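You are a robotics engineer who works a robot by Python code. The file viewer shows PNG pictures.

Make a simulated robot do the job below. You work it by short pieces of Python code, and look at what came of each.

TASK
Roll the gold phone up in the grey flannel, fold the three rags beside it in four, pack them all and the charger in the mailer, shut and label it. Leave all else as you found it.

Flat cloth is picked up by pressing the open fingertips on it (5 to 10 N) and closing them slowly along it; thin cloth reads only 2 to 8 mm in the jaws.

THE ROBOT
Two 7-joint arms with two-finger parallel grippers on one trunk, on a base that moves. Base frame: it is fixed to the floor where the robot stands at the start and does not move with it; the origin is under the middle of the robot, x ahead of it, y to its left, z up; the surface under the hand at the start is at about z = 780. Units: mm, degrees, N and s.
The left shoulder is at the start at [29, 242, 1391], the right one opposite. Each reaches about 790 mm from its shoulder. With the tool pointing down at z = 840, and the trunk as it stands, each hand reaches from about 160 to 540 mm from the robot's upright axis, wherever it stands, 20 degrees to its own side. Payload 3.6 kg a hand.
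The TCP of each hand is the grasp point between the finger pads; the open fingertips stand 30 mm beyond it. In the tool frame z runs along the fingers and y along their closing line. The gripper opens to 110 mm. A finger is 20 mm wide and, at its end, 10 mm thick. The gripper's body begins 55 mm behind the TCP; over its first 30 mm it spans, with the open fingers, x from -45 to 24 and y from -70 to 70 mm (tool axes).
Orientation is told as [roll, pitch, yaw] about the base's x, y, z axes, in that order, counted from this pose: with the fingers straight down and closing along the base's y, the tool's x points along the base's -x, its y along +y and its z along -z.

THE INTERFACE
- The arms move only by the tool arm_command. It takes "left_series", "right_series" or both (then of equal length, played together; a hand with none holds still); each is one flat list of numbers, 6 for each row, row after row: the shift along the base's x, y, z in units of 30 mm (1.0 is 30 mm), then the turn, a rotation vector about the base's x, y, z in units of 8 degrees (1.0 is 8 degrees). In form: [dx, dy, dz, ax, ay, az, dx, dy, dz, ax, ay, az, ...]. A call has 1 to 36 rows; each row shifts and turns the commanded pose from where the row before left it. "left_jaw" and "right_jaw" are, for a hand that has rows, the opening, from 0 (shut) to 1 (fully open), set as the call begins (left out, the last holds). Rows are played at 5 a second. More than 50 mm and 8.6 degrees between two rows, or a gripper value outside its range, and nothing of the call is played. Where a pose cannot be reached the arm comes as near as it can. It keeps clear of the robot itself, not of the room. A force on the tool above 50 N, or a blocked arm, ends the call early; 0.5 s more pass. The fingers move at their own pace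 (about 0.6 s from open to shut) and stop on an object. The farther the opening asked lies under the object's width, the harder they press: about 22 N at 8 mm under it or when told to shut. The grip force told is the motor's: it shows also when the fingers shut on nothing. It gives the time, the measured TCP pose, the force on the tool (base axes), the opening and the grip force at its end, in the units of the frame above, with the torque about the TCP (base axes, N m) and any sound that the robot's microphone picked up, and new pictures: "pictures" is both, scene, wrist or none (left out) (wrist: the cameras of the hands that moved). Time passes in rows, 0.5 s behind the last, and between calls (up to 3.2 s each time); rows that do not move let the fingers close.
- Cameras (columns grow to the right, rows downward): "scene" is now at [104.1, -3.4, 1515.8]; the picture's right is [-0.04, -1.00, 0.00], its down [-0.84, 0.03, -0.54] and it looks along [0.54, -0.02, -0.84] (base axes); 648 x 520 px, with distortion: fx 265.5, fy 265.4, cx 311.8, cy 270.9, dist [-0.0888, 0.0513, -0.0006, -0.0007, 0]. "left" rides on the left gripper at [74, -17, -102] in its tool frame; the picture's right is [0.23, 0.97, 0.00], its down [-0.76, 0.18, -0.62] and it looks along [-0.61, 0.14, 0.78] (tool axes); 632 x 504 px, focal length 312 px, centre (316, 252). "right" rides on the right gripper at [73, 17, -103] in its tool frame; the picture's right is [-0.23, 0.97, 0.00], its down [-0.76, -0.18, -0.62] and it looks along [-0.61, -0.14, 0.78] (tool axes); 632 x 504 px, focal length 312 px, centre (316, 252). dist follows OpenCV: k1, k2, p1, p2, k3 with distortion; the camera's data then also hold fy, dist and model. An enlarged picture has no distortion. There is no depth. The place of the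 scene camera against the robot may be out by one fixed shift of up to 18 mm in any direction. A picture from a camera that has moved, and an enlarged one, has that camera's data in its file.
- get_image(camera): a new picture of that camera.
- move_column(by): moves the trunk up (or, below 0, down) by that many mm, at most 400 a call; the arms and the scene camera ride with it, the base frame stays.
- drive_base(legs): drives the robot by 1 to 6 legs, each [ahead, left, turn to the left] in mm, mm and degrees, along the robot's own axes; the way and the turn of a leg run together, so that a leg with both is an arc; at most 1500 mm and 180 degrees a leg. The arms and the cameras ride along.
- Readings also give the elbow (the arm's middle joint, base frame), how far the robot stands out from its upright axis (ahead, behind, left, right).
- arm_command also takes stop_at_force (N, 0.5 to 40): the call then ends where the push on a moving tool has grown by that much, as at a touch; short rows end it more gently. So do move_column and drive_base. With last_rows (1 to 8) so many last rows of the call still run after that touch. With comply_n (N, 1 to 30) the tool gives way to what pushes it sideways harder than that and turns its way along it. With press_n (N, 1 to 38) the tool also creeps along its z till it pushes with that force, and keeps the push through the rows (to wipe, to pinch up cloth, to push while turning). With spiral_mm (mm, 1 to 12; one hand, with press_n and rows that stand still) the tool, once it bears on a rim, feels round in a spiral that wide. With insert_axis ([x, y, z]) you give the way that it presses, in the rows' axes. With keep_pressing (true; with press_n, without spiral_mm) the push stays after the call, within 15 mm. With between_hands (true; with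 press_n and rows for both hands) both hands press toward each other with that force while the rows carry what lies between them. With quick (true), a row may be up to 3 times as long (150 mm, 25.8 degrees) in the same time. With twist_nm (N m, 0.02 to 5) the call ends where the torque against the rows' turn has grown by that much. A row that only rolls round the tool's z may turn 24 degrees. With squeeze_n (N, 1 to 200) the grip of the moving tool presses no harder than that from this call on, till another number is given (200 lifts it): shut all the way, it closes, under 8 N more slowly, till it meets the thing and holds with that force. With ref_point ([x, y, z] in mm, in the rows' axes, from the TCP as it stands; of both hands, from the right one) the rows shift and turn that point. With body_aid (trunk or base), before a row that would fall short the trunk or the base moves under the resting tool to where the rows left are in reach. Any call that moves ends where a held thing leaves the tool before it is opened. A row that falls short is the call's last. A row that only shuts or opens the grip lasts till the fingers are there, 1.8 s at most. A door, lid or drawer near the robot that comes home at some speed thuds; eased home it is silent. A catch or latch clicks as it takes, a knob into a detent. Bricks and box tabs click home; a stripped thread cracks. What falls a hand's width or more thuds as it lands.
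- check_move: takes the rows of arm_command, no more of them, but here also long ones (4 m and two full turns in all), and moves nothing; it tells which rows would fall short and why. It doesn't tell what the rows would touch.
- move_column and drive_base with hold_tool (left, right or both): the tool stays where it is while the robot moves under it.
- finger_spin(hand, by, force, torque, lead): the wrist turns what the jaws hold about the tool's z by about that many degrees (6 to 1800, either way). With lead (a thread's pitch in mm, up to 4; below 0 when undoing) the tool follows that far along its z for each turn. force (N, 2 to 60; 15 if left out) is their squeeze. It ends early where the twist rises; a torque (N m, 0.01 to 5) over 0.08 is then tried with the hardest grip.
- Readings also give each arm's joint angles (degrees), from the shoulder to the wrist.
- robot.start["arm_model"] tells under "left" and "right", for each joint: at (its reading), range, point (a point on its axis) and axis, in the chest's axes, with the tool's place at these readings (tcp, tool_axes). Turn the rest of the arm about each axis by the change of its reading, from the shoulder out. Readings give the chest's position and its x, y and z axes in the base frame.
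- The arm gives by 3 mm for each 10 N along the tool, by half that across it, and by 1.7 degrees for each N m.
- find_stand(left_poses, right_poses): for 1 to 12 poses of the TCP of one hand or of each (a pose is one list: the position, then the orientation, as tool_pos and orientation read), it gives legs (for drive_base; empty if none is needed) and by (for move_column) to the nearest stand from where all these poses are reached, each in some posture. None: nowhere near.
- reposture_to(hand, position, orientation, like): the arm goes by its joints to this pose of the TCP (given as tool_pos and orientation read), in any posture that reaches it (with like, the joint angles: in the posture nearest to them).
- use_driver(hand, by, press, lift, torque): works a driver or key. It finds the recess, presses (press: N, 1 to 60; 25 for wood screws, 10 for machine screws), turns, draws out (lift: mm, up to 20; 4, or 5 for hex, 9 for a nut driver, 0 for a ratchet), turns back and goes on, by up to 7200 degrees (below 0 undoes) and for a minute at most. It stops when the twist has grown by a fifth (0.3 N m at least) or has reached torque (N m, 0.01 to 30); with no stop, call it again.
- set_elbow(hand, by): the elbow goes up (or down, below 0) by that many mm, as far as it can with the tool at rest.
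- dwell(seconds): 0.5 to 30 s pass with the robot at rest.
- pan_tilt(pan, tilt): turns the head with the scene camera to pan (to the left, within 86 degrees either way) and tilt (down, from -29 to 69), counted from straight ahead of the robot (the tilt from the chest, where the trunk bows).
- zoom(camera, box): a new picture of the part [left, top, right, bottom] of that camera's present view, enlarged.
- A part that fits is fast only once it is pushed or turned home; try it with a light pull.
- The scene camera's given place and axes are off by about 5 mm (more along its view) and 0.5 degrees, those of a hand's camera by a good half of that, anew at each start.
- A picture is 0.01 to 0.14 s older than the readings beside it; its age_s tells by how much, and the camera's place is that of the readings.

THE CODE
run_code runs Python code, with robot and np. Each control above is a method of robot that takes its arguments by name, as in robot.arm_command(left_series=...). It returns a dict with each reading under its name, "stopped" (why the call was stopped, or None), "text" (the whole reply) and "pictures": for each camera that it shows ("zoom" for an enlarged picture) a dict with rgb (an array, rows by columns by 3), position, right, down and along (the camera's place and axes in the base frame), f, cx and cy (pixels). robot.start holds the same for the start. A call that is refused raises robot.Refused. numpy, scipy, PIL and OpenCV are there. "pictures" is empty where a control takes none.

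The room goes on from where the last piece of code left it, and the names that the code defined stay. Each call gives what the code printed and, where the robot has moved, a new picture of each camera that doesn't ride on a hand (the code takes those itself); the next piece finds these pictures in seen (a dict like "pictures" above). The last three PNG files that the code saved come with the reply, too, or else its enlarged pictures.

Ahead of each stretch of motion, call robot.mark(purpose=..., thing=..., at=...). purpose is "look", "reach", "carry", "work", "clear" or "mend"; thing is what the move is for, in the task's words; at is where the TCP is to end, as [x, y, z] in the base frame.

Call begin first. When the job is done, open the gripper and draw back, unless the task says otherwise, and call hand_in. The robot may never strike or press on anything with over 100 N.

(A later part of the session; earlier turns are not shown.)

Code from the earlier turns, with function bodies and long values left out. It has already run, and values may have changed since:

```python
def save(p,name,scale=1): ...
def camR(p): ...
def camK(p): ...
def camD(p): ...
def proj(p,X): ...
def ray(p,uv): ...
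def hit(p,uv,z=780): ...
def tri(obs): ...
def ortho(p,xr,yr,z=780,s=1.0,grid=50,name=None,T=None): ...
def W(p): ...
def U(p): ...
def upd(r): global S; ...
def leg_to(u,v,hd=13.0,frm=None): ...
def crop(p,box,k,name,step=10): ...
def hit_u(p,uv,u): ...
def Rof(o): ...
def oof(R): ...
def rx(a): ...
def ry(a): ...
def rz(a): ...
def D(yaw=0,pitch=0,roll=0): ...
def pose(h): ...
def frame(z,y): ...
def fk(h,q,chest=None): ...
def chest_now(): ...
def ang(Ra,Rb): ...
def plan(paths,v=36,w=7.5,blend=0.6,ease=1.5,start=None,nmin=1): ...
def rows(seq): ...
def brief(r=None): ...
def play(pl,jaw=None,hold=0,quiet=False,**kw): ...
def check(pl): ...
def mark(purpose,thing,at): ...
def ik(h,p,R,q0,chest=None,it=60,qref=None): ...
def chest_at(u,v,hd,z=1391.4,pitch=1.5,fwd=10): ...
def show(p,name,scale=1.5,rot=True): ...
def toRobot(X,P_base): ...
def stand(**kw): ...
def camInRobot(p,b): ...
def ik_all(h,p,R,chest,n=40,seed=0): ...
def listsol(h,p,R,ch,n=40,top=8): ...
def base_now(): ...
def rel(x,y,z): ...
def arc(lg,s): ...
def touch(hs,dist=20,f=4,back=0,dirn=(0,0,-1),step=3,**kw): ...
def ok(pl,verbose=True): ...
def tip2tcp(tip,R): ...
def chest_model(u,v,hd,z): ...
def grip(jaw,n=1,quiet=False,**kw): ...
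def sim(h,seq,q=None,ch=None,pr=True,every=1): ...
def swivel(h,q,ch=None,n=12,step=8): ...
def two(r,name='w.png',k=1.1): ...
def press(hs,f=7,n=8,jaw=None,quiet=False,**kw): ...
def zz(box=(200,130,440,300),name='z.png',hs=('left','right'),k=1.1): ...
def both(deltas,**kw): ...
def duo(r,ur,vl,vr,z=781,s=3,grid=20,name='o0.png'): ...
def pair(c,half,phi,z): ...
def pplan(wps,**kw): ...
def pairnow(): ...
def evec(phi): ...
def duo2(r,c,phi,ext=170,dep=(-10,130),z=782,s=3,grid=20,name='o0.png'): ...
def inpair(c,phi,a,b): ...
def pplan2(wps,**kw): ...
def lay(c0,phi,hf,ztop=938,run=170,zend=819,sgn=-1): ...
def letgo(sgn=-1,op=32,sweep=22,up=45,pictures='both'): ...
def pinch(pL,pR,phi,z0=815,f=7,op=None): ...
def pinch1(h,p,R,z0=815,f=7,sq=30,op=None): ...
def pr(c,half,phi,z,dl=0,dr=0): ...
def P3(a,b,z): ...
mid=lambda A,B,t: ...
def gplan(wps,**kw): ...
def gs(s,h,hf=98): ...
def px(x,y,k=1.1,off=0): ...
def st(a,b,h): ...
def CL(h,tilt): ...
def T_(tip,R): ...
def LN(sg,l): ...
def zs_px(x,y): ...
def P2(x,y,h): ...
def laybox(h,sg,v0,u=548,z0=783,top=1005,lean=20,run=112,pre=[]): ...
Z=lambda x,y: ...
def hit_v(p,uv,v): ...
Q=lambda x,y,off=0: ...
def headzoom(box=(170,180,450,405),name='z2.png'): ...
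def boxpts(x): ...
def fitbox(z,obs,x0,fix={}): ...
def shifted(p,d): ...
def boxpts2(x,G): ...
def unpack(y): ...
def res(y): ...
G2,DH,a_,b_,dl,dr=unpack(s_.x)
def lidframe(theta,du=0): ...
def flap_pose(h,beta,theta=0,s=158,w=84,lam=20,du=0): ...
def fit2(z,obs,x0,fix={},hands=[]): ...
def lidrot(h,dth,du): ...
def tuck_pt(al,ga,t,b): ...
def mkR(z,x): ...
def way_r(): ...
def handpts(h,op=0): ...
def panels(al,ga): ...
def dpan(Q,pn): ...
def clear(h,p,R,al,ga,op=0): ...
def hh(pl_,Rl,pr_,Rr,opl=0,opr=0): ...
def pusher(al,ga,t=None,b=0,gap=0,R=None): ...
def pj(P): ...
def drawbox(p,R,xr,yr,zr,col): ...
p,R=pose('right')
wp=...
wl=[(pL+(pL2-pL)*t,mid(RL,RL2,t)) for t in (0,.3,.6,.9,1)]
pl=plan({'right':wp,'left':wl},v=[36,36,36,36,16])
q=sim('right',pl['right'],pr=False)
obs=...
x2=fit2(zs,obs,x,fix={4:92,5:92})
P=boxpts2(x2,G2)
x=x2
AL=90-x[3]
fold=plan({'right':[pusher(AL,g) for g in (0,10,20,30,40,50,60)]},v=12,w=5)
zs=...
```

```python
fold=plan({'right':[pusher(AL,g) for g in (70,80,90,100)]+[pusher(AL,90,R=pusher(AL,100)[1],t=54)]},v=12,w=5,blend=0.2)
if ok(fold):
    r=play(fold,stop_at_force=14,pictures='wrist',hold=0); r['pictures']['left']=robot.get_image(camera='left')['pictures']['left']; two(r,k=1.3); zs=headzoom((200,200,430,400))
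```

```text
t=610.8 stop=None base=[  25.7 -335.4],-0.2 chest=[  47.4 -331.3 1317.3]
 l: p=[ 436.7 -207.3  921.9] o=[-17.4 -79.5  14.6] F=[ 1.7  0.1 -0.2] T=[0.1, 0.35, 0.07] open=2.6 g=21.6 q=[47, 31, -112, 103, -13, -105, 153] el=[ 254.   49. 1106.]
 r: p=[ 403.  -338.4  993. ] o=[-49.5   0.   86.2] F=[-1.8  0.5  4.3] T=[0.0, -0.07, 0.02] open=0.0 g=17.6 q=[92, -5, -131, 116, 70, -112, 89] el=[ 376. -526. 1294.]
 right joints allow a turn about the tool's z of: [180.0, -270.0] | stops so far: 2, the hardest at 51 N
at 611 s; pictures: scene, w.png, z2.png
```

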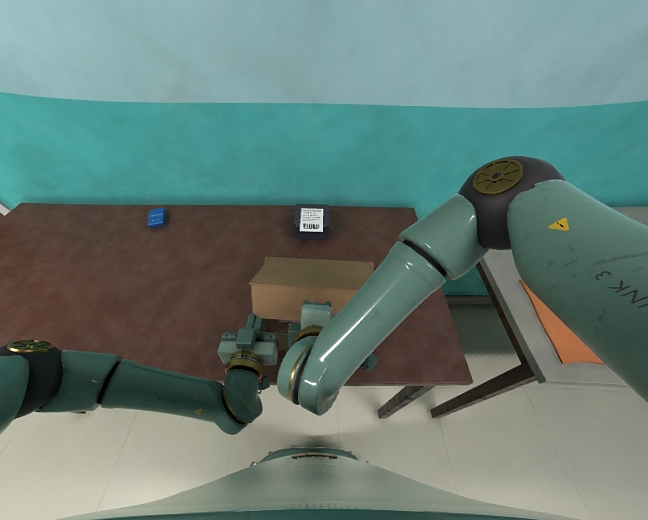

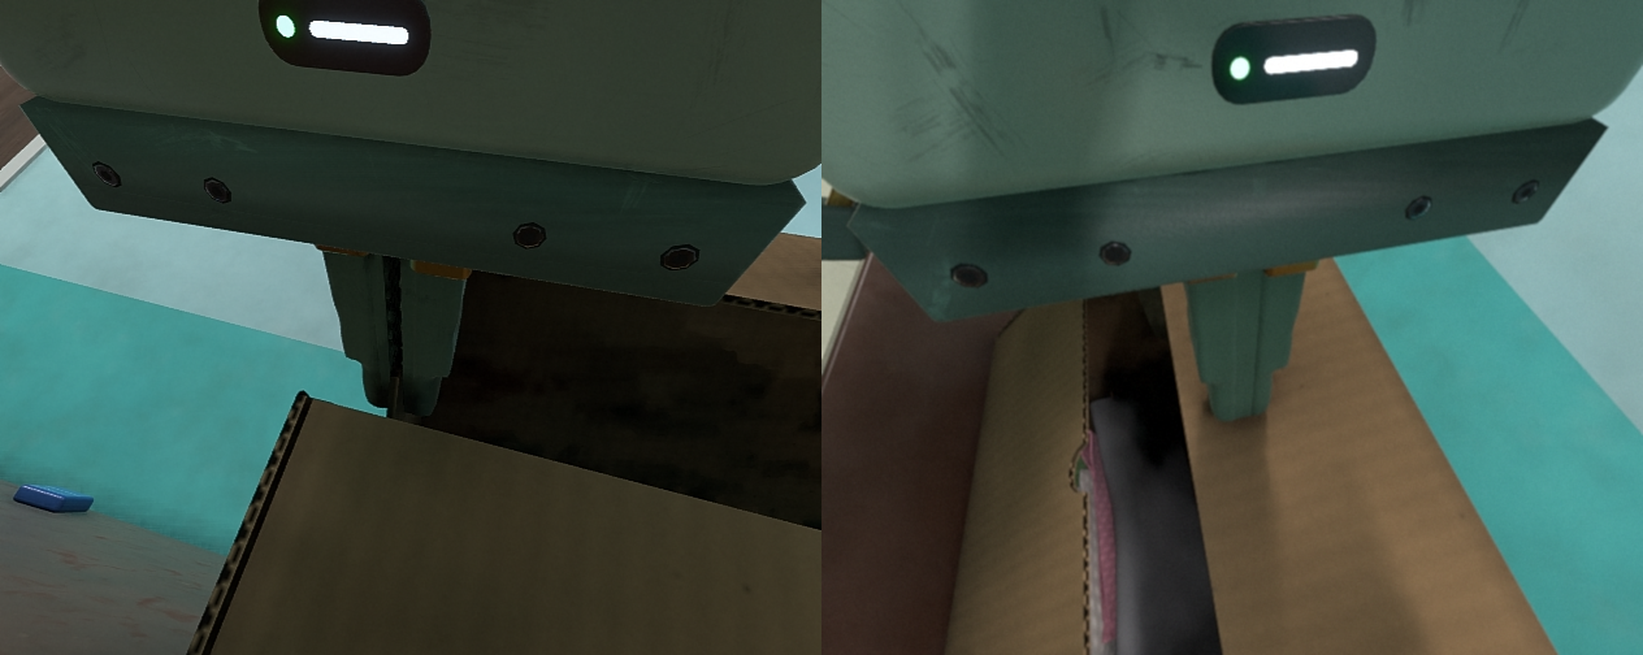

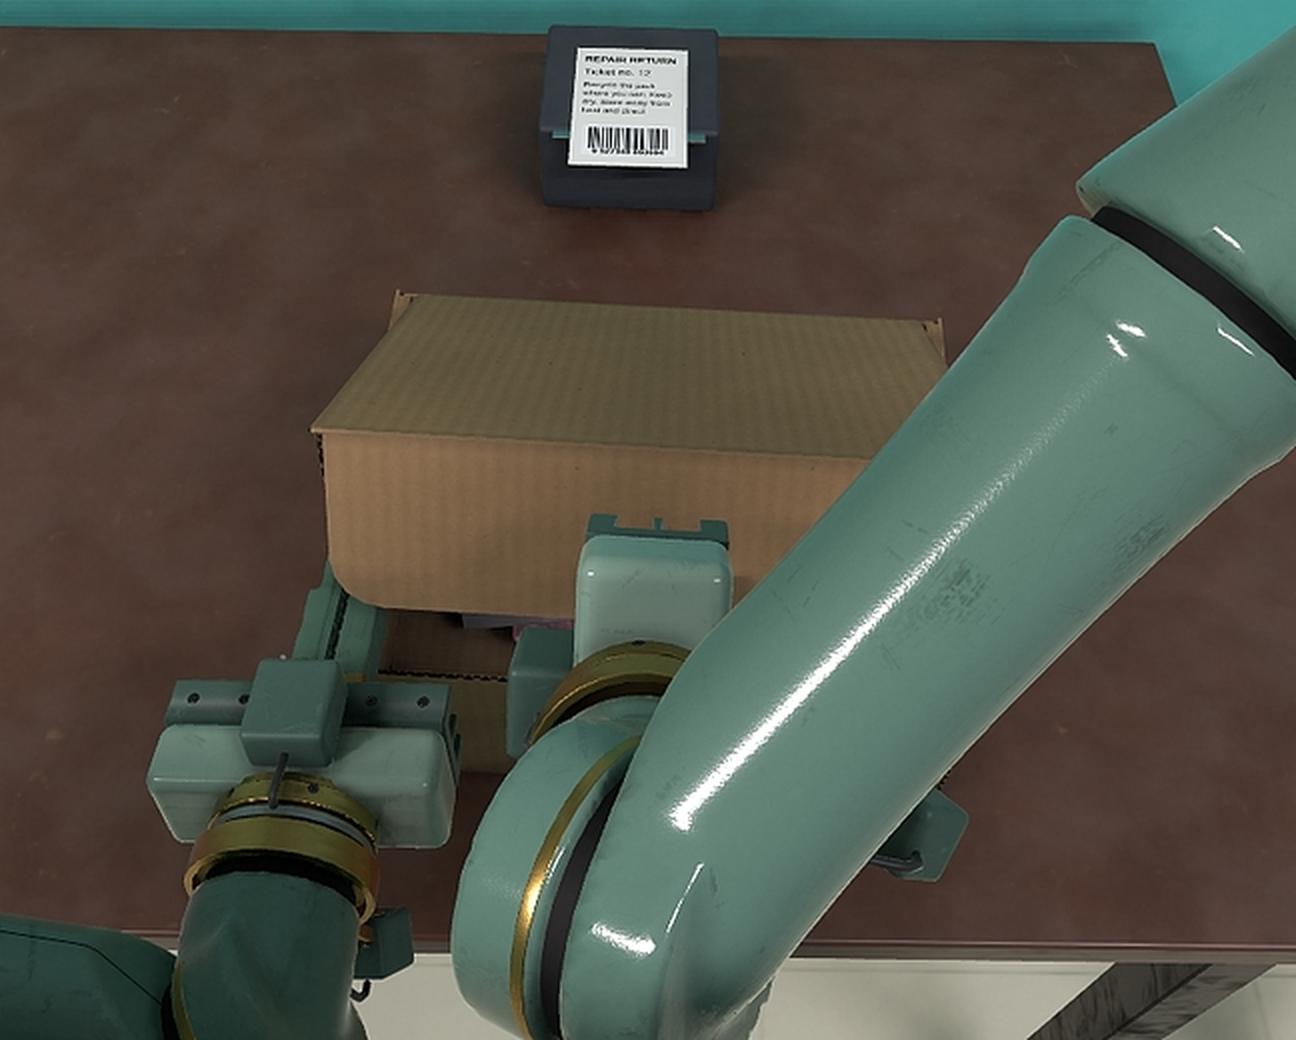

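```python
obs=dict(btopL=(398,291),btopR=(942,319),lidL=(311,430),tuckL=(378,606))
x3=fit2(zs,obs,[*x[:6],90],fix={4:92,5:92})
HB=np.array([x3[0],x3[1],891.6]); YW=x3[2]; AL2=90-x3[3]; GA=x3[6]
def lid_pt(al,r_,b):
    B=rz(YW); a=np.radians(al); return HB+B@[-r_*np.cos(a),b,r_*np.sin(a)],B@[np.sin(a),0,np.cos(a)]
RP=D(-90,0,-18)
def lpress(al,r_=125,b=35,gap=0,R=None):
    R=rz(YW)@RP if R is None else R; c_,m=lid_pt(al,r_,b)
    return T_(c_+m*(1.7+gap+10*abs(R[:,1]@m)+10*abs(R[:,0]@m)),R)
pL,RL=pose('left'); pR,RR=pose('right')
w1=pL-RL[:,2]*50+[0,2,0]
wl=[(w1,RL),(w1+[4,55,6],D(-6,-68)),T_([462,-105,960],D(-35,-35,-8)),T_([520,-150,1030],D(-70,-8,-18)),T_([548,-235,1030],D(-85,0,-18)),lpress(AL2,gap=30,b=48),lpress(AL2,gap=7)]
pl=plan({'left':wl},v=[20,36,36,36,36,36,14],blend=0.5)
print(ok(pl),len(pl['left']))
for p_,R_ in pl['left']: print(p_.round(),clear('left',p_,R_,AL2,GA,14),round(hh(p_,R_,pR,RR,14)))
sim('left',pl['left'],every=3)
```

```text
u,v,yaw,theta,bL,bR,gamma [ 642.4 -353.5   -3.4   55.2   92.    92.    94.8] rms px 1.7
True 25
[ 437. -207.  922.] fing 0 flL | body 33 flL 38
[ 430. -207.  923.] fing 0 flL | body 40 flL 37
[ 413. -205.  926.] fing 1 flL | body 57 flL 38
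[ 395. -201.  929.] fing 4 flL | body 75 flL 41
[ 389. -184.  933.] fing 2 flL | body 82 flL 56
[ 391. -159.  936.] fing 23 flL | body 81 flL 70
[ 398. -143.  942.] fing 34 flL | body 78 flL 80
[ 408. -134.  951.] fing 41 flL | body 77 flL 86
[ 417. -125.  960.] fing 49 flL | body 77 flL 95
[ 427. -117.  968.] fing 57 flL | body 76 tuck 106
[ 437. -109.  977.] fing 65 flL | body 76 tuck 116
[ 447. -105.  987.] fing 70 flL | body 77 tuck 123
[ 460. -110. 1000.] fing 65 flL | body 77 lid 124
[ 472. -117. 1013.] fing 60 flL | body 77 lid 126
[ 484. -123. 1025.] fing 54 lid | body 81 lid 131
[ 497. -130. 1038.] fing 49 flL | body 88 lid 139
[ 509. -138. 1051.] fing 48 lid | body 98 lid 148
[ 521. -157. 1058.] fing 43 lid | body 101 lid 142
[ 534. -189. 1058.] fing 37 lid | body 94 lid 125
[ 546. -221. 1056.] fing 40 lid | body 86 lid 110
[ 555. -252. 1045.] fing 37 lid | body 74 lid 96
[ 562. -280. 1030.] fing 29 lid | body 62 lid 87
[ 561. -295. 1018.] fing 19 lid | body 51 lid 81
[ 555. -302. 1009.] fing 9 lid | body 40 lid 75
[ 552. -304. 1005.] fing 5 lid | body 36 lid 73
[ 430. -207.  923.] [  46.   32. -112.  104.  -13. -106.  153.] 0 el [ 250.   51. 1105.]
[ 389. -184.  933.] [  45.   38. -113.  114.  -11. -111.  149.] 0 el [ 232.   80. 1111.]
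[ 408. -134.  951.] [  62.   50. -119.  127.    5.  -94.  128.] 0 el [ 249.  131. 1189.]
[ 437. -109.  977.] [  86.   55. -126.  128.   29.  -68.   98.] 0 el [ 261.  153. 1274.]
[ 472. -117. 1013.] [ 107.   50. -135.  120.   59.  -44.   57.] 0 el [ 283.  135. 1347.]
[ 509. -138. 1051.] [ 118.   37. -142.  104.  117.  -35.   -7.] 0 el [ 313.   84. 1404.]
[ 546. -221. 1056.] [ 106.   24. -127.   82.  138.  -56.  -28.] 0 el [ 357.   16. 1367.]
[ 561. -295. 1018.] [  97.   11. -123.   67.  139.  -59.  -36.] 0 el [ 378.  -54. 1323.]
[ 552. -304. 1005.] [  97.   10. -124.   68.  138.  -56.  -35.] 0 el [ 379.  -58. 1318.]
at 611 s; pictures: scene
```

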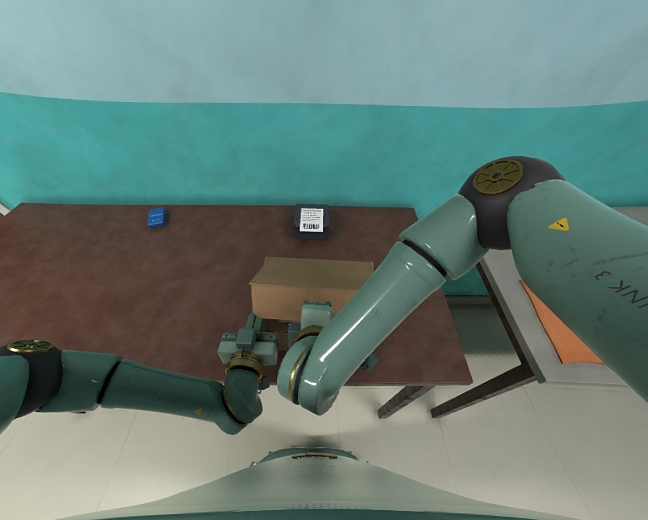

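```python
mark('clear','mailer side flap',w1)
grip({'left':14},n=1,quiet=True)
pl=plan({'left':[(w1,RL)]},v=14)
r=play(pl,stop_at_force=10,pictures='wrist'); r['pictures']['right']=robot.get_image(camera='right')['pictures']['right']; two(r,k=1.3); zs=headzoom((200,200,430,400))
```

```text
t=614.9 stop=None base=[  25.7 -335.4],-0.2 chest=[  46.8 -331.5 1318. ]
 l: p=[ 388.1 -202.4  930.4] o=[-17.4 -79.4  14.7] F=[ 0.3  0.  -0.2] T=[-0.06, 0.04, -0.01] open=13.3 g=0.0 q=[42, 34, -112, 110, -15, -112, 153] el=[ 229.   63. 1097.]
 r: p=[ 402.7 -339.3  992.2] o=[-49.3   0.1  86.1] F=[-2.6  0.1  2.4] T=[-0.02, -0.01, 0.01] open=0.0 g=17.2 q=[92, -5, -131, 116, 70, -112, 89] el=[ 375. -526. 1294.]
 left joints allow a turn about the tool's z of: [360.0, -70.0] | stops so far: 2, the hardest at 51 N
at 615 s; pictures: scene, w.png, z2.png
```

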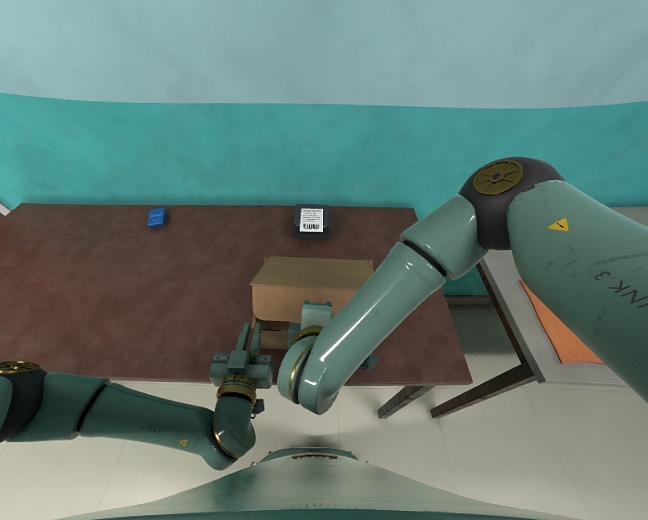

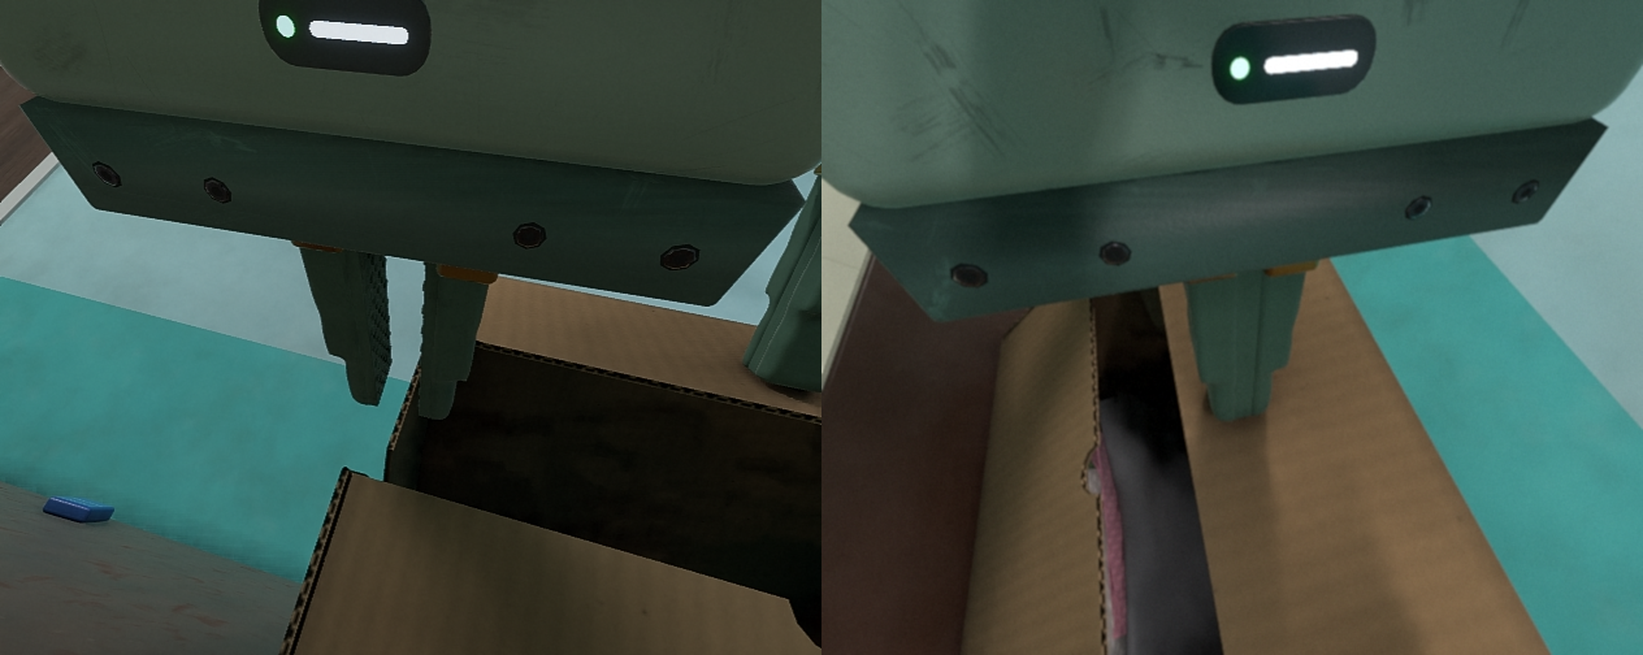

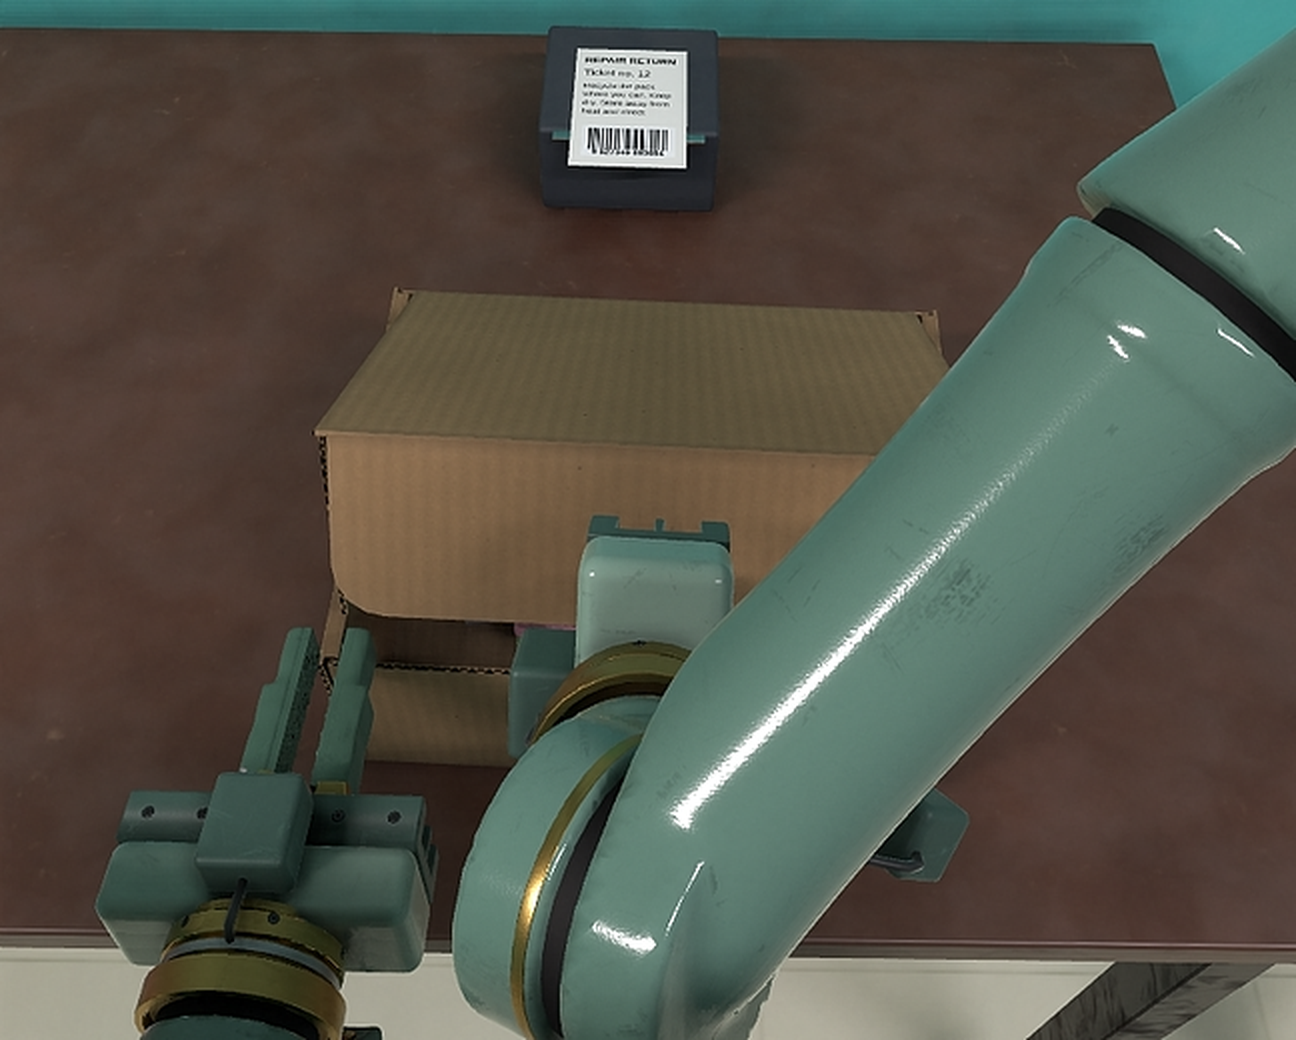

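```python
obs=dict(btopL=(393,288),btopR=(937,311),lidL=(315,432),tuckL=(382,613),ftopL=(320,662))
x3=fit2(zs,obs,x3,fix={4:92,5:92})
HB=np.array([x3[0],x3[1],891.6]); YW=x3[2]; AL2=90-x3[3]; GA=x3[6]
pL,RL=pose('left')
wl=[(pL+[2,58,4],D(-6,-68)),T_([462,-100,960],D(-35,-35,-8)),T_([522,-148,1030],D(-70,-8,-18)),T_([550,-235,1030],D(-85,0,-18)),lpress(AL2,gap=30,b=48),lpress(AL2,gap=6)]
pl=plan({'left':wl},v=[30,36,36,36,36,14],blend=0.5)
print([clear('left',p_,R_,AL2,GA,8) for p_,R_ in pl['left'][:7]])
if ok(pl):
    mark('reach','mailer lid',wl[-1][0])
    r=play(pl,jaw={'left':0},pictures='wrist'); r['pictures']['right']=robot.get_image(camera='right')['pictures']['right']; two(r,k=1.3); zs=headzoom((200,200,430,400))
```

```text
u,v,yaw,theta,bL,bR,gamma [ 646.7 -351.6   -2.6   55.9   92.    92.    91.2] rms px 2.8
['fing 2 flL | body 85 flL', 'fing 3 flL | body 85 flL', 'fing 18 flL | body 85 flL', 'fing 38 flL | body 82 flL', 'fing 46 flL | body 79 tuck', 'fing 53 flL | body 77 tuck', 'fing 61 flL | body 76 tuck']
t=619.7 stop=None base=[  25.7 -335.4],-0.2 chest=[  46.9 -331.5 1318.2]
 l: p=[ 554.  -303.8 1002.5] o=[ -0.2 -18.2 -92.8] F=[ 0.3 -0.2  0.5] T=[0.06, 0.02, -0.01] open=0.0 g=15.5 q=[89, 13, -110, 67, 126, -65, -28] el=[ 374.  -44. 1284.]
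 r: p=[ 403.1 -339.3  992.2] o=[-49.3   0.1  86.1] F=[-2.3  0.8  2.1] T=[-0.02, -0.01, 0.02] open=0.0 g=17.1 q=[92, -5, -131, 116, 70, -111, 89] el=[ 375. -526. 1294.]
 left joints allow a turn about the tool's z of: [150.0, -220.0] | stops so far: 2, the hardest at 51 N
at 620 s; pictures: scene, w.png, z2.png
```

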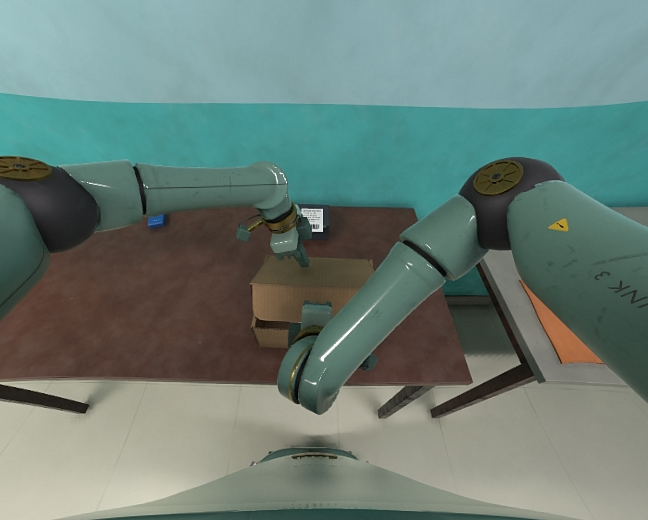

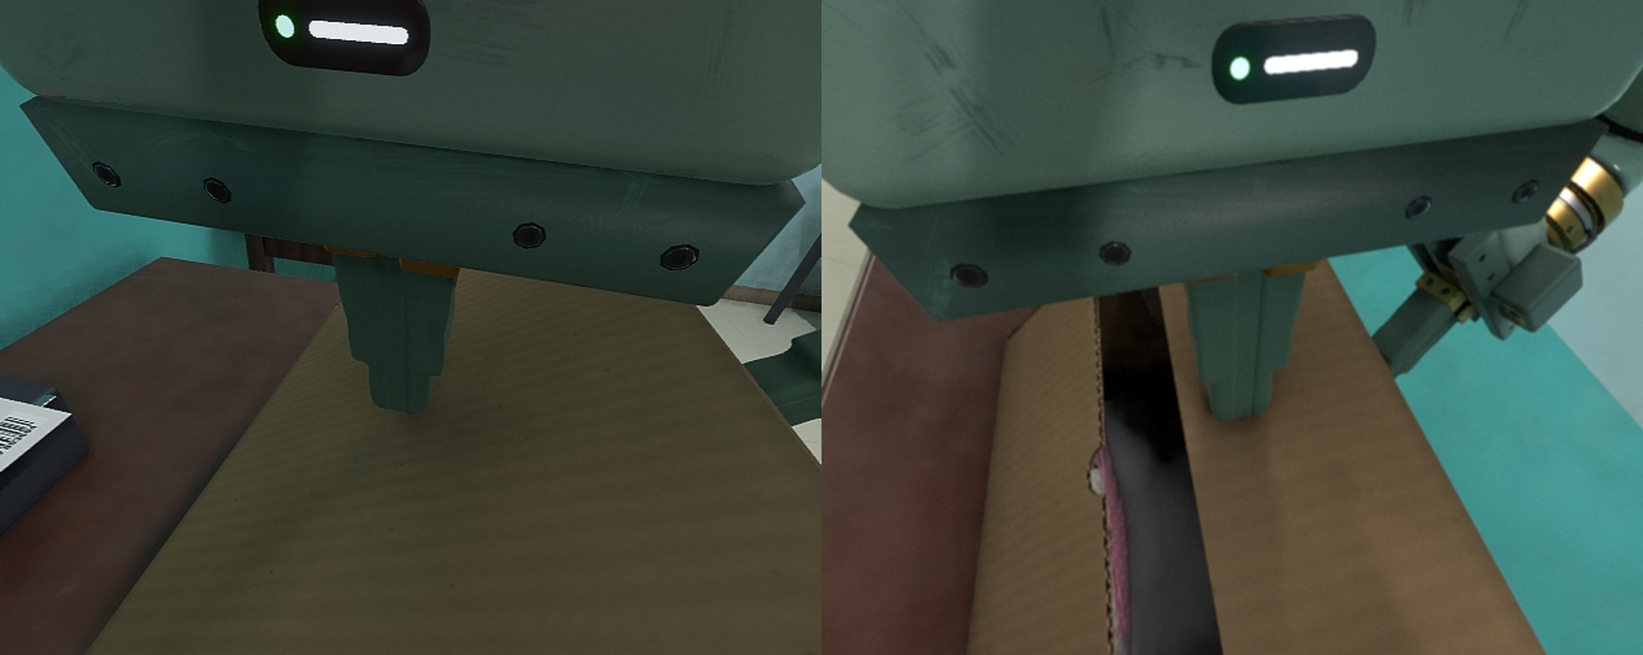

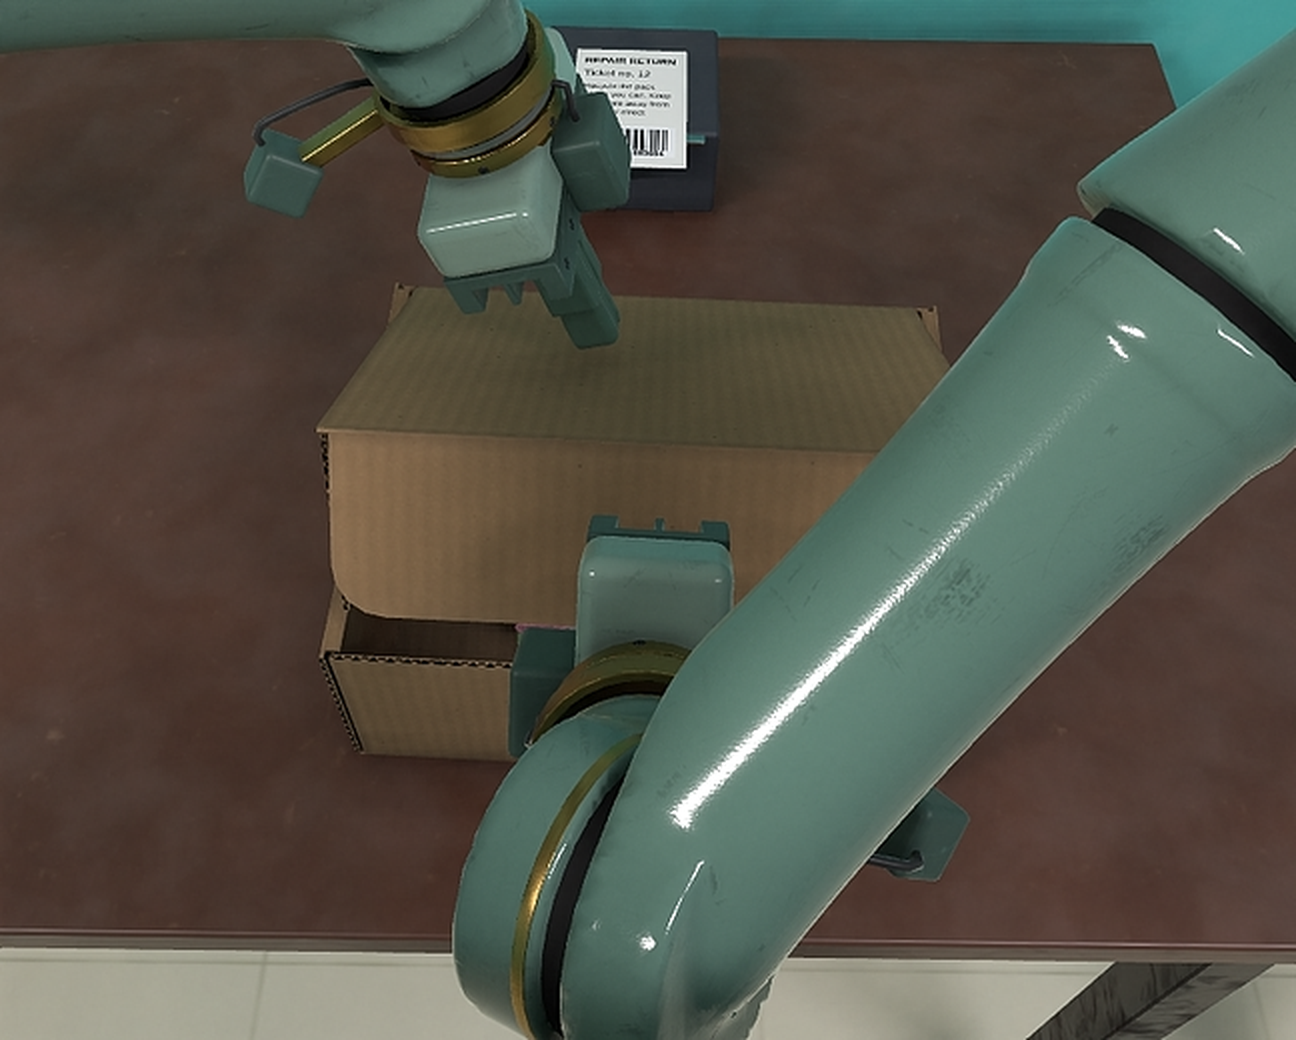

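```python
obs=dict(btopL=(395,284),btopR=(937,307),lidL=(317,429),tuckL=(382,614),ftopL=(321,655),fbotL=(358,752))
x3=fit2(zs,obs,x3,fix={4:92,5:92})
HB=np.array([x3[0],x3[1],891.6]); YW=x3[2]; AL2=90-x3[3]; GA=x3[6]
pR,RR=pose('right'); tipR=pR+30*RR[:,2]
c0,m=tuck_pt(AL2,GA,0,0); c1,_=tuck_pt(AL2,GA,1,0); d=c1-c0; yb=rz(YW)@[0,1,0]
print('t',(tipR-c0)@d,'n',(tipR-c0)@m,'model n',1.7+10*abs(RR[:,1]@m)+10*abs(RR[:,0]@m),'b',(tipR-c0)@yb)
pL,RL=pose('left'); tipL=pL+30*RL[:,2]; c0,m=lid_pt(AL2,0,0); c1,_=lid_pt(AL2,1,0)
print('r',(tipL-c0)@(c1-c0),'n',(tipL-c0)@m,'model n',1.7+10*abs(RL[:,1]@m)+10*abs(RL[:,0]@m),'b',(tipL-c0)@yb)
for al,ga in ((34,88),(30,93),(26,99),(23,103),(21,104),(19,103),(17,101),(15,99),(10,96),(0,90)):
    c_,_=tuck_pt(al,ga,80,0); dd=(c_-HB)@(rz(YW)@[-1,0,0]); print(al,ga,'tip dist',dd.round(1),'z above wall',(c_[2]-891.6).round(1))
```

```text
u,v,yaw,theta,bL,bR,gamma [ 649.4 -351.8   -2.8   56.3   92.    92.    88.8] rms px 2.9
t 56.92014458311433 n 9.286922986329722 model n 2.8884875315268737 b 0.21046159732960054
r 127.07662914918309 n 14.348787669824526 model n 9.812188662934336 b 34.01524668362377
34 88 tip dist 230.1 z above wall 58.7
30 93 tip dist 227.5 z above wall 39.1
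26 99 tip dist 221.8 z above wall 20.3
23 103 tip dist 217.1 z above wall 7.5
21 104 tip dist 215.9 z above wall -0.3
19 103 tip dist 217.1 z above wall -7.7
17 101 tip dist 219.5 z above wall -15.0
15 99 tip dist 221.6 z above wall -22.4
10 96 tip dist 223.0 z above wall -41.5
0 90 tip dist 220.8 z above wall -80.0
at 620 s; pictures: none, as the robot has not moved
```

```python
RR0=RR
def rp(al,ga,t=56,gap=6): return pusher(al,ga,t=t,gap=gap,R=RR0)
st=[(33,89),(30,93),(26.5,99.5),(23.5,104.5)]
pl=plan({'left':[lpress(a,r_=127,b=34,gap=2) for a,g in st],'right':[rp(a,g) for a,g in st]},v=7,blend=0.4)
for (p_,R_),(p2,R2) in zip(pl['left'],pl['right']): print(p_.round(1),p2.round(1))
print(clear('right',*rp(18,104,55),18,104))
if ok(pl):
    mark('work','mailer lid',pl['left'][-1][0])
    r=play(pl,stop_at_force=16,pictures='wrist'); two(r,k=1.3); zs=headzoom((200,200,430,400))
```

```text
[ 554.  -303.8 1002.5] [ 403.1 -339.3  992.2]
[ 552.9 -303.8 1001. ] [ 403.  -339.4  991. ]
[ 550.4 -303.7  997.7] [ 402.5 -339.5  986.3]
[ 548.4 -303.6  995. ] [ 401.7 -339.4  979.9]
[ 546.6 -303.6  992.3] [ 401.3 -339.4  973.4]
[ 544.8 -303.5  989.6] [ 401.5 -339.4  966.8]
[ 543.1 -303.4  986.8] [ 401.7 -339.4  960.3]
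[ 541.4 -303.3  983.9] [ 402.1 -339.4  953.8]
[ 539.9 -303.2  981.3] [ 402.6 -339.5  948. ]
[ 539.4 -303.2  980.4] [ 402.8 -339.5  946. ]
fing 8 tuck | body 63 lid
t=622.3 stop=None base=[  25.7 -335.4],-0.2 chest=[  47.1 -331.5 1317.5]
 l: p=[ 539.4 -302.7  980.4] o=[  0.3 -18.2 -93. ] F=[0.3 0.  0.4] T=[0.03, 0.02, -0.02] open=0.0 g=15.2 q=[88, 14, -113, 71, 123, -60, -27] el=[ 374.  -39. 1278.]
 r: p=[ 402.3 -339.9  946. ] o=[-49.3   0.2  86. ] F=[-1.5  0.2  1.9] T=[-0.02, 0.05, 0.0] open=0.0 g=17.2 q=[78, 1, -127, 109, 60, -116, 82] el=[ 364. -554. 1219.]
 left joints allow a turn about the tool's z of: [150.0, -220.0] | right joints allow a turn about the tool's z of: [180.0, -270.0] | stops so far: 2, the hardest at 51 N
at 622 s; pictures: scene, w.png, z2.png
```

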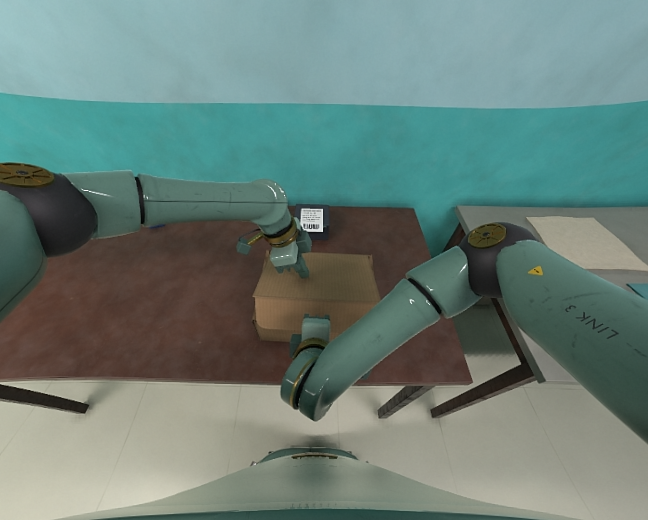

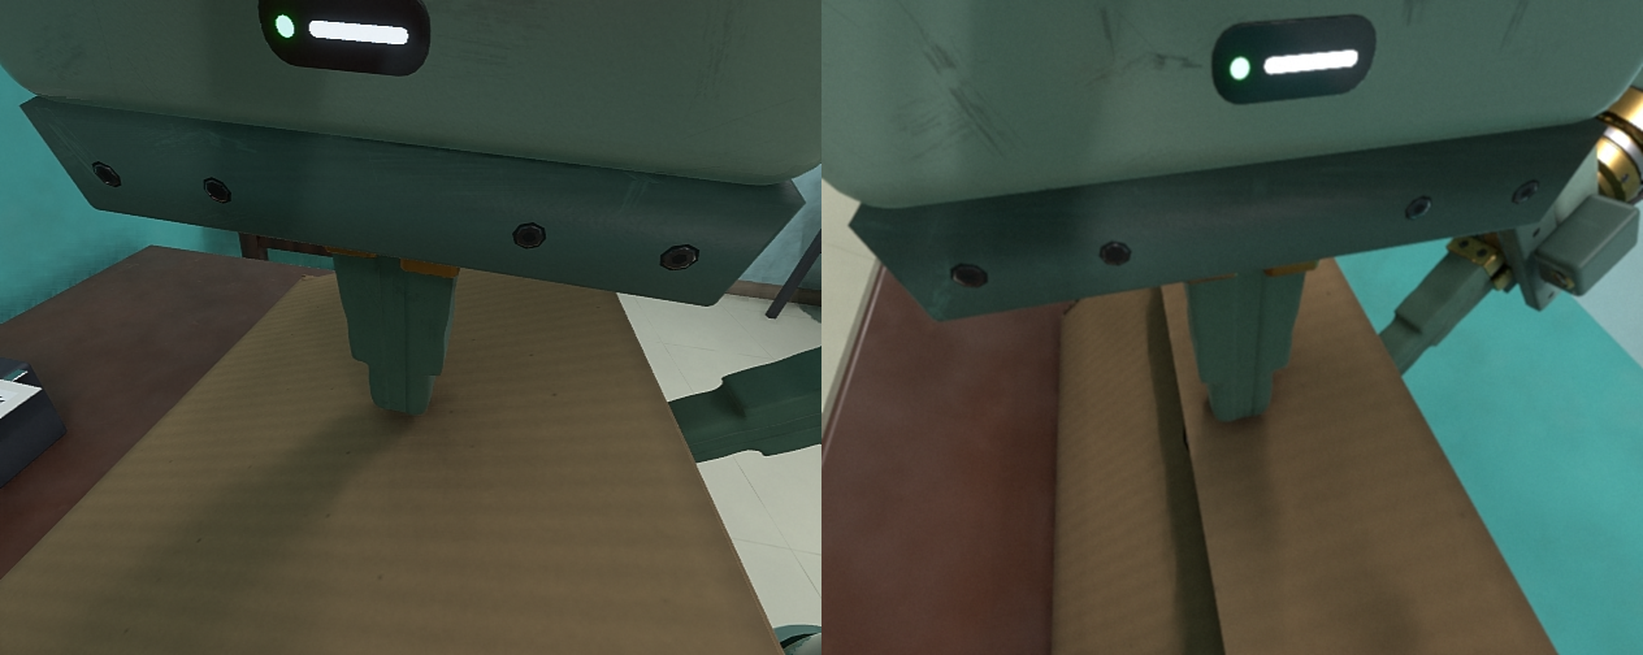

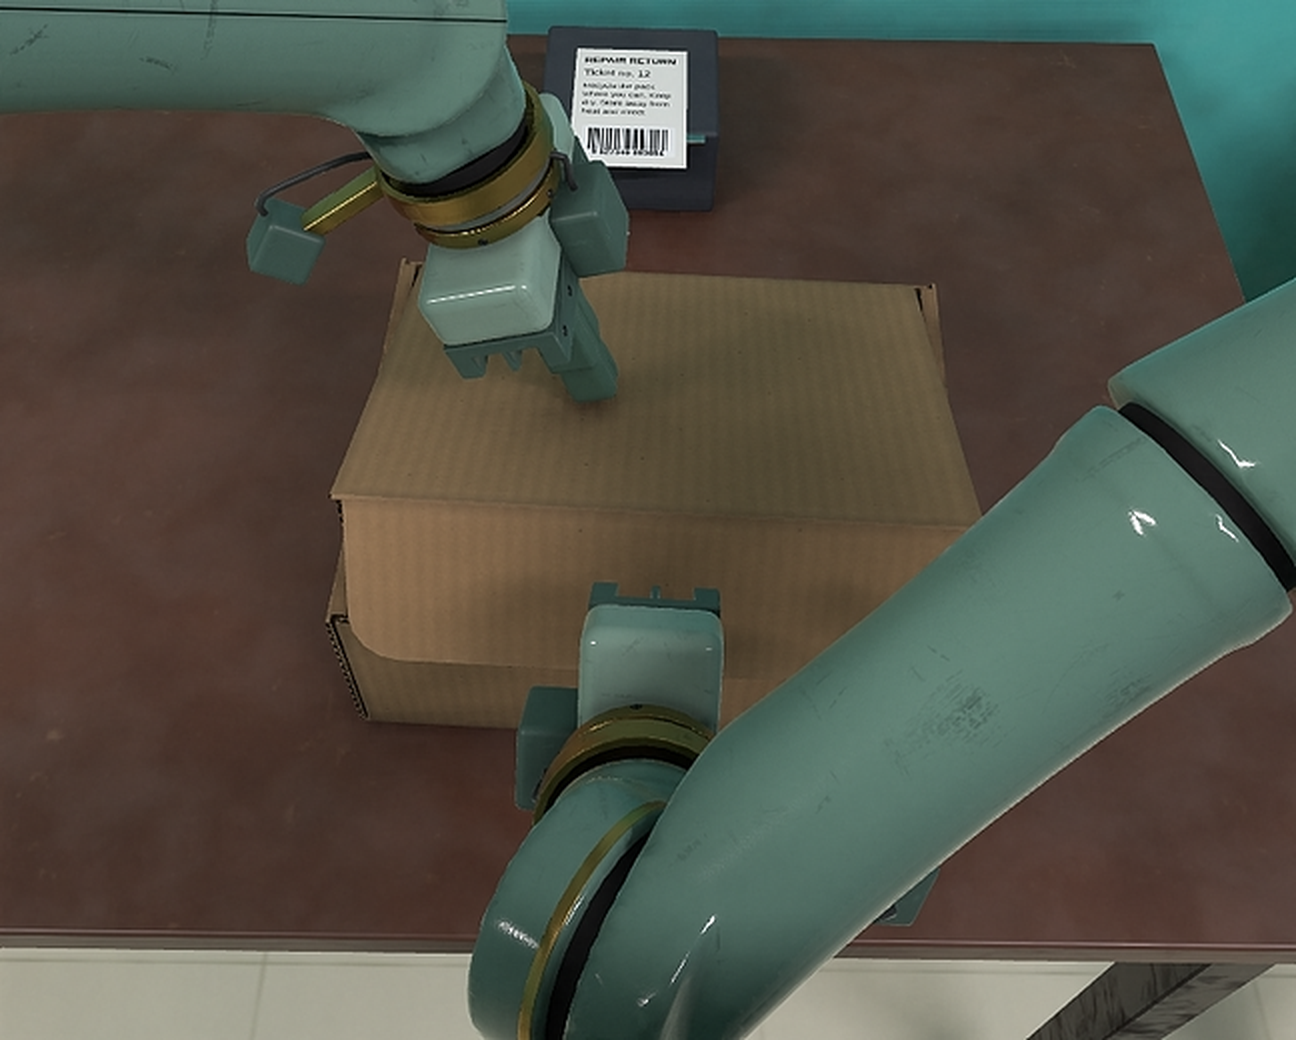

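```python
obs=dict(btopL=(402,259),btopR=(934,284),lidL=(331,495),tuckL=(392,659),ftopL=(326,621),fbotL=(366,719))
def refit(obs):
    global x3,HB,YW,AL2,GA
    x3=fit2(zs,obs,x3,fix={4:92,5:92})
    HB=np.array([x3[0],x3[1],891.6]); YW=x3[2]; AL2=90-x3[3]; GA=x3[6]
    P=boxpts2(x3,G2); print({k:((proj(shifted(zs,DH),W(P[k][None]))[0]*2)-obs[k]).round(0).tolist() for k in obs})
    pR,RR=pose('right'); tipR=pR+30*RR[:,2]
    c0,m=tuck_pt(AL2,GA,0,0); c1,_=tuck_pt(AL2,GA,1,0); d=c1-c0; yb=rz(YW)@[0,1,0]
    print('R t %.1f n %.1f model n %.1f b %.1f'%((tipR-c0)@d,(tipR-c0)@m,1.7+10*abs(RR[:,1]@m)+10*abs(RR[:,0]@m),(tipR-c0)@yb))
    pL,RL=pose('left'); tipL=pL+30*RL[:,2]; c0,m=lid_pt(AL2,0,0); c1,_=lid_pt(AL2,1,0)
    print('L r %.1f n %.1f model n %.1f b %.1f'%((tipL-c0)@(c1-c0),(tipL-c0)@m,1.7+10*abs(RL[:,1]@m)+10*abs(RL[:,0]@m),(tipL-c0)@yb))
    c_,_=tuck_pt(AL2,GA,80,0); print('alpha %.1f tip dist %.1f z above wall %.1f'%(AL2,(c_-HB)@(rz(YW)@[-1,0,0]),c_[2]-891.6))
refit(obs)
for tip,R in (([684,-330,872],D(0,-25,-10)),([684,-330,872],D(-90,-20,-20)),([662,-320,897],D(-90,-12,-18))):
    print(ok(plan({'left':[T_(tip,R)]})))
```

```text
u,v,yaw,theta,bL,bR,gamma [ 666.5 -352.9   -3.    68.7   92.    92.    80.4] rms px 1.9
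{'btopL': [2.0, 4.0], 'btopR': [-2.0, -1.0], 'lidL': [-1.0, 1.0], 'tuckL': [-2.0, -1.0], 'ftopL': [3.0, -1.0], 'fbotL': [-0.0, -2.0]}
R t 57.4 n 7.7 model n 3.6 b -1.4
L r 142.5 n 9.2 model n 8.3 b 34.1
alpha 21.3 tip dist 246.8 z above wall 11.5
left hand would fall short: row 14, 15 (row 14: the arm is stretched; short by 11.0 mm and 6.0 degrees; the last pose is in reach with the trunk moved by -150.0 mm; with body_aid the robot looks for a place from which the rows are in reach)
False
left hand would fall short: row 5, 6 (row 5: the arm is stretched; short by 15.0 mm and 2.0 degrees; the last pose is in reach with the trunk moved by -150.0 mm; with body_aid the robot looks for a place from which the rows are in reach)
False
left hand would fall short: row 5, 6 (row 5: the arm is stretched; short by 5.0 mm and 0.0 degrees; the last pose is in reach with the trunk moved by -150.0 mm; with body_aid the robot looks for a place from which the rows are in reach)
False
at 622 s; pictures: scene
```

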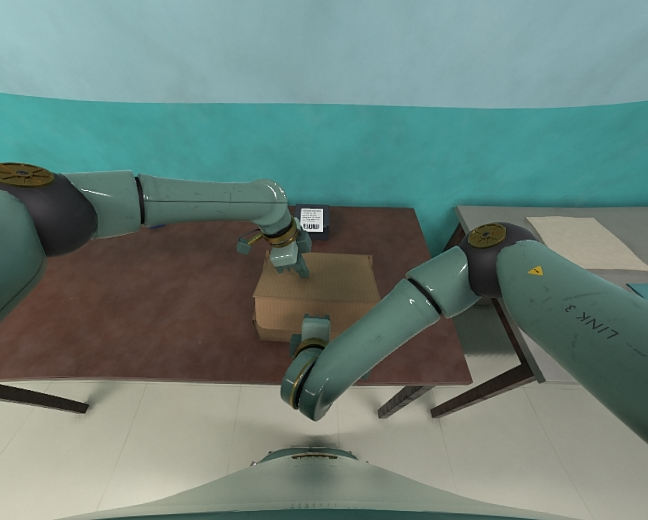

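```python
pR,RR=pose('right')
for yaw,pit,rol in ((-90,-14,-25),(-70,-16,-22),(-60,-18,-20),(-45,-20,-18),(-90,-10,-30)):
  for r_ in (22,35):
    R=rz(YW)@D(yaw,pit,rol); w=lpress(AL2,r_=r_,b=10,gap=-3,R=R)
    pl=plan({'left':[w]}); q=sim('left',pl['left'],pr=False)
    print(yaw,pit,rol,r_,w[0].round(),ok(pl,False),q.round(),clear('left',*lpress(24,r_=r_,b=10,R=R),24,100))
```

```text
-90 -14 -25 22 [ 643. -329.  934.] True [  73.   -4. -100.   25.  124.  -53.  -57.] fing 2 lid | body 19 lid
-90 -14 -25 35 [ 631. -329.  938.] True [  76.    2. -104.   39.  120.  -49.  -48.] fing 2 lid | body 19 lid
-70 -16 -22 22 [ 642. -331.  934.] True [  76.   -2. -108.   32.  121.  -49.  -30.] fing 2 lid | body 25 lid
-70 -16 -22 35 [ 630. -330.  939.] True [  79.    2. -111.   42.  118.  -45.  -23.] fing 2 lid | body 25 lid
-60 -18 -20 22 [ 641. -332.  934.] True [  78.   -2. -113.   36.  118.  -45.  -14.] fing 2 lid | body 21 lid
-60 -18 -20 35 [ 629. -331.  939.] True [  81.    2. -116.   46.  115.  -42.   -7.] fing 2 lid | body 21 lid
-45 -20 -18 22 [ 640. -333.  934.] True [  80.   -2. -119.   40.  116.  -41.    6.] fing 2 lid | body 16 lid
-45 -20 -18 35 [ 628. -332.  938.] True [  83.    1. -122.   48.  112.  -38.   13.] fing 2 lid | body 16 lid
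-90 -10 -30 22 [ 645. -327.  933.] False [ 71.  -2. -94.  23. 129. -59. -63.] fing 2 lid | body 22 lid
-90 -10 -30 35 [ 633. -326.  938.] True [ 73.  -1. -96.  26. 130. -57. -61.] fing 2 lid | body 22 lid
at 622 s; pictures: scene
```

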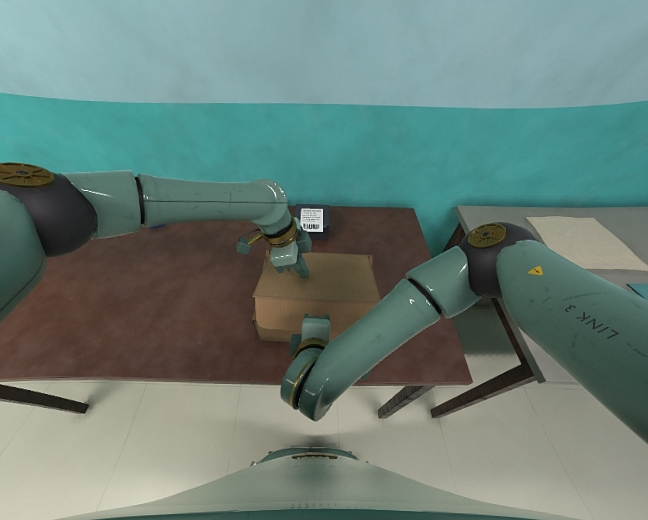

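```python
RH=rz(YW)@D(-70,-16,-22)
pL,RL=pose('left')
def rp(al,ga,t=57,gap=4,b=-1.4): return pusher(al,ga,t=t,gap=gap,R=RR0,b=b)
wl=[lpress(AL2,r_=125,b=30,gap=20),lpress(23,r_=45,b=14,gap=18,R=RH),lpress(24,r_=25,b=10,gap=4,R=RH)]
wr=[rp(AL2,GA),rp(23.5,GA),rp(24,GA)]
pl=plan({'left':wl,'right':wr},v=[16,30,12],blend=0.4)
print([clear('left',p_,R_,24,GA) for p_,R_ in pl['left'][1:]])
if ok(pl):
    mark('reach','mailer lid',wl[-1][0])
    r=play(pl,quiet=True)
    mark('work','mailer',wl[-1][0]-[0,0,5])
    try: r=press(['left'],f=11,n=6,keep_pressing=True,insert_axis=[0,0,-1],pictures='wrist')
    except robot.Refused as e:
        print('refused',e)
    r['pictures']['right']=robot.get_image(camera='right')['pictures']['right']; r['pictures']['left']=robot.get_image(camera='left')['pictures']['left']; two(r,k=1.3); zs=headzoom((200,200,430,400))
```

```text
['fing 1 lid | body 46 tuck', 'fing 10 lid | body 54 tuck', 'fing 15 lid | body 57 lid', 'fing 16 lid | body 52 lid', 'fing 17 lid | body 47 lid', 'fing 18 lid | body 41 lid', 'fing 13 lid | body 36 lid', 'fing 8 lid | body 31 lid', 'fing 6 lid | body 29 lid']
t=625.8 stop=None base=[  25.6 -335.4],-0.2 chest=[  45.8 -331.4 1317.6]
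 l: p=[ 643.2 -330.8  938.8] o=[  6.7 -26.2 -71.3] F=[-2.1  0.8 10.5] T=[-0.03, 0.13, -0.02] open=0.0 g=15.5 q=[76, -2, -105, 31, 120, -50, -30] el=[ 361. -131. 1216.]
 r: p=[ 404.7 -340.   957.2] o=[-49.6   0.2  86.1] F=[-1.6 -0.3 -0.2] T=[-0.02, 0.09, 0.0] open=0.0 g=17.0 q=[79, 1, -126, 110, 62, -117, 82] el=[ 366. -557. 1225.]
 left_mean force: [-1.33, 0.29, 7.67] | right_mean force: [-0.92, -0.48, 0.17] | left joints allow a turn about the tool's z of: [140.0, -210.0] | stops so far: 2, the hardest at 51 N
at 626 s; pictures: scene, w.png, z2.png
```

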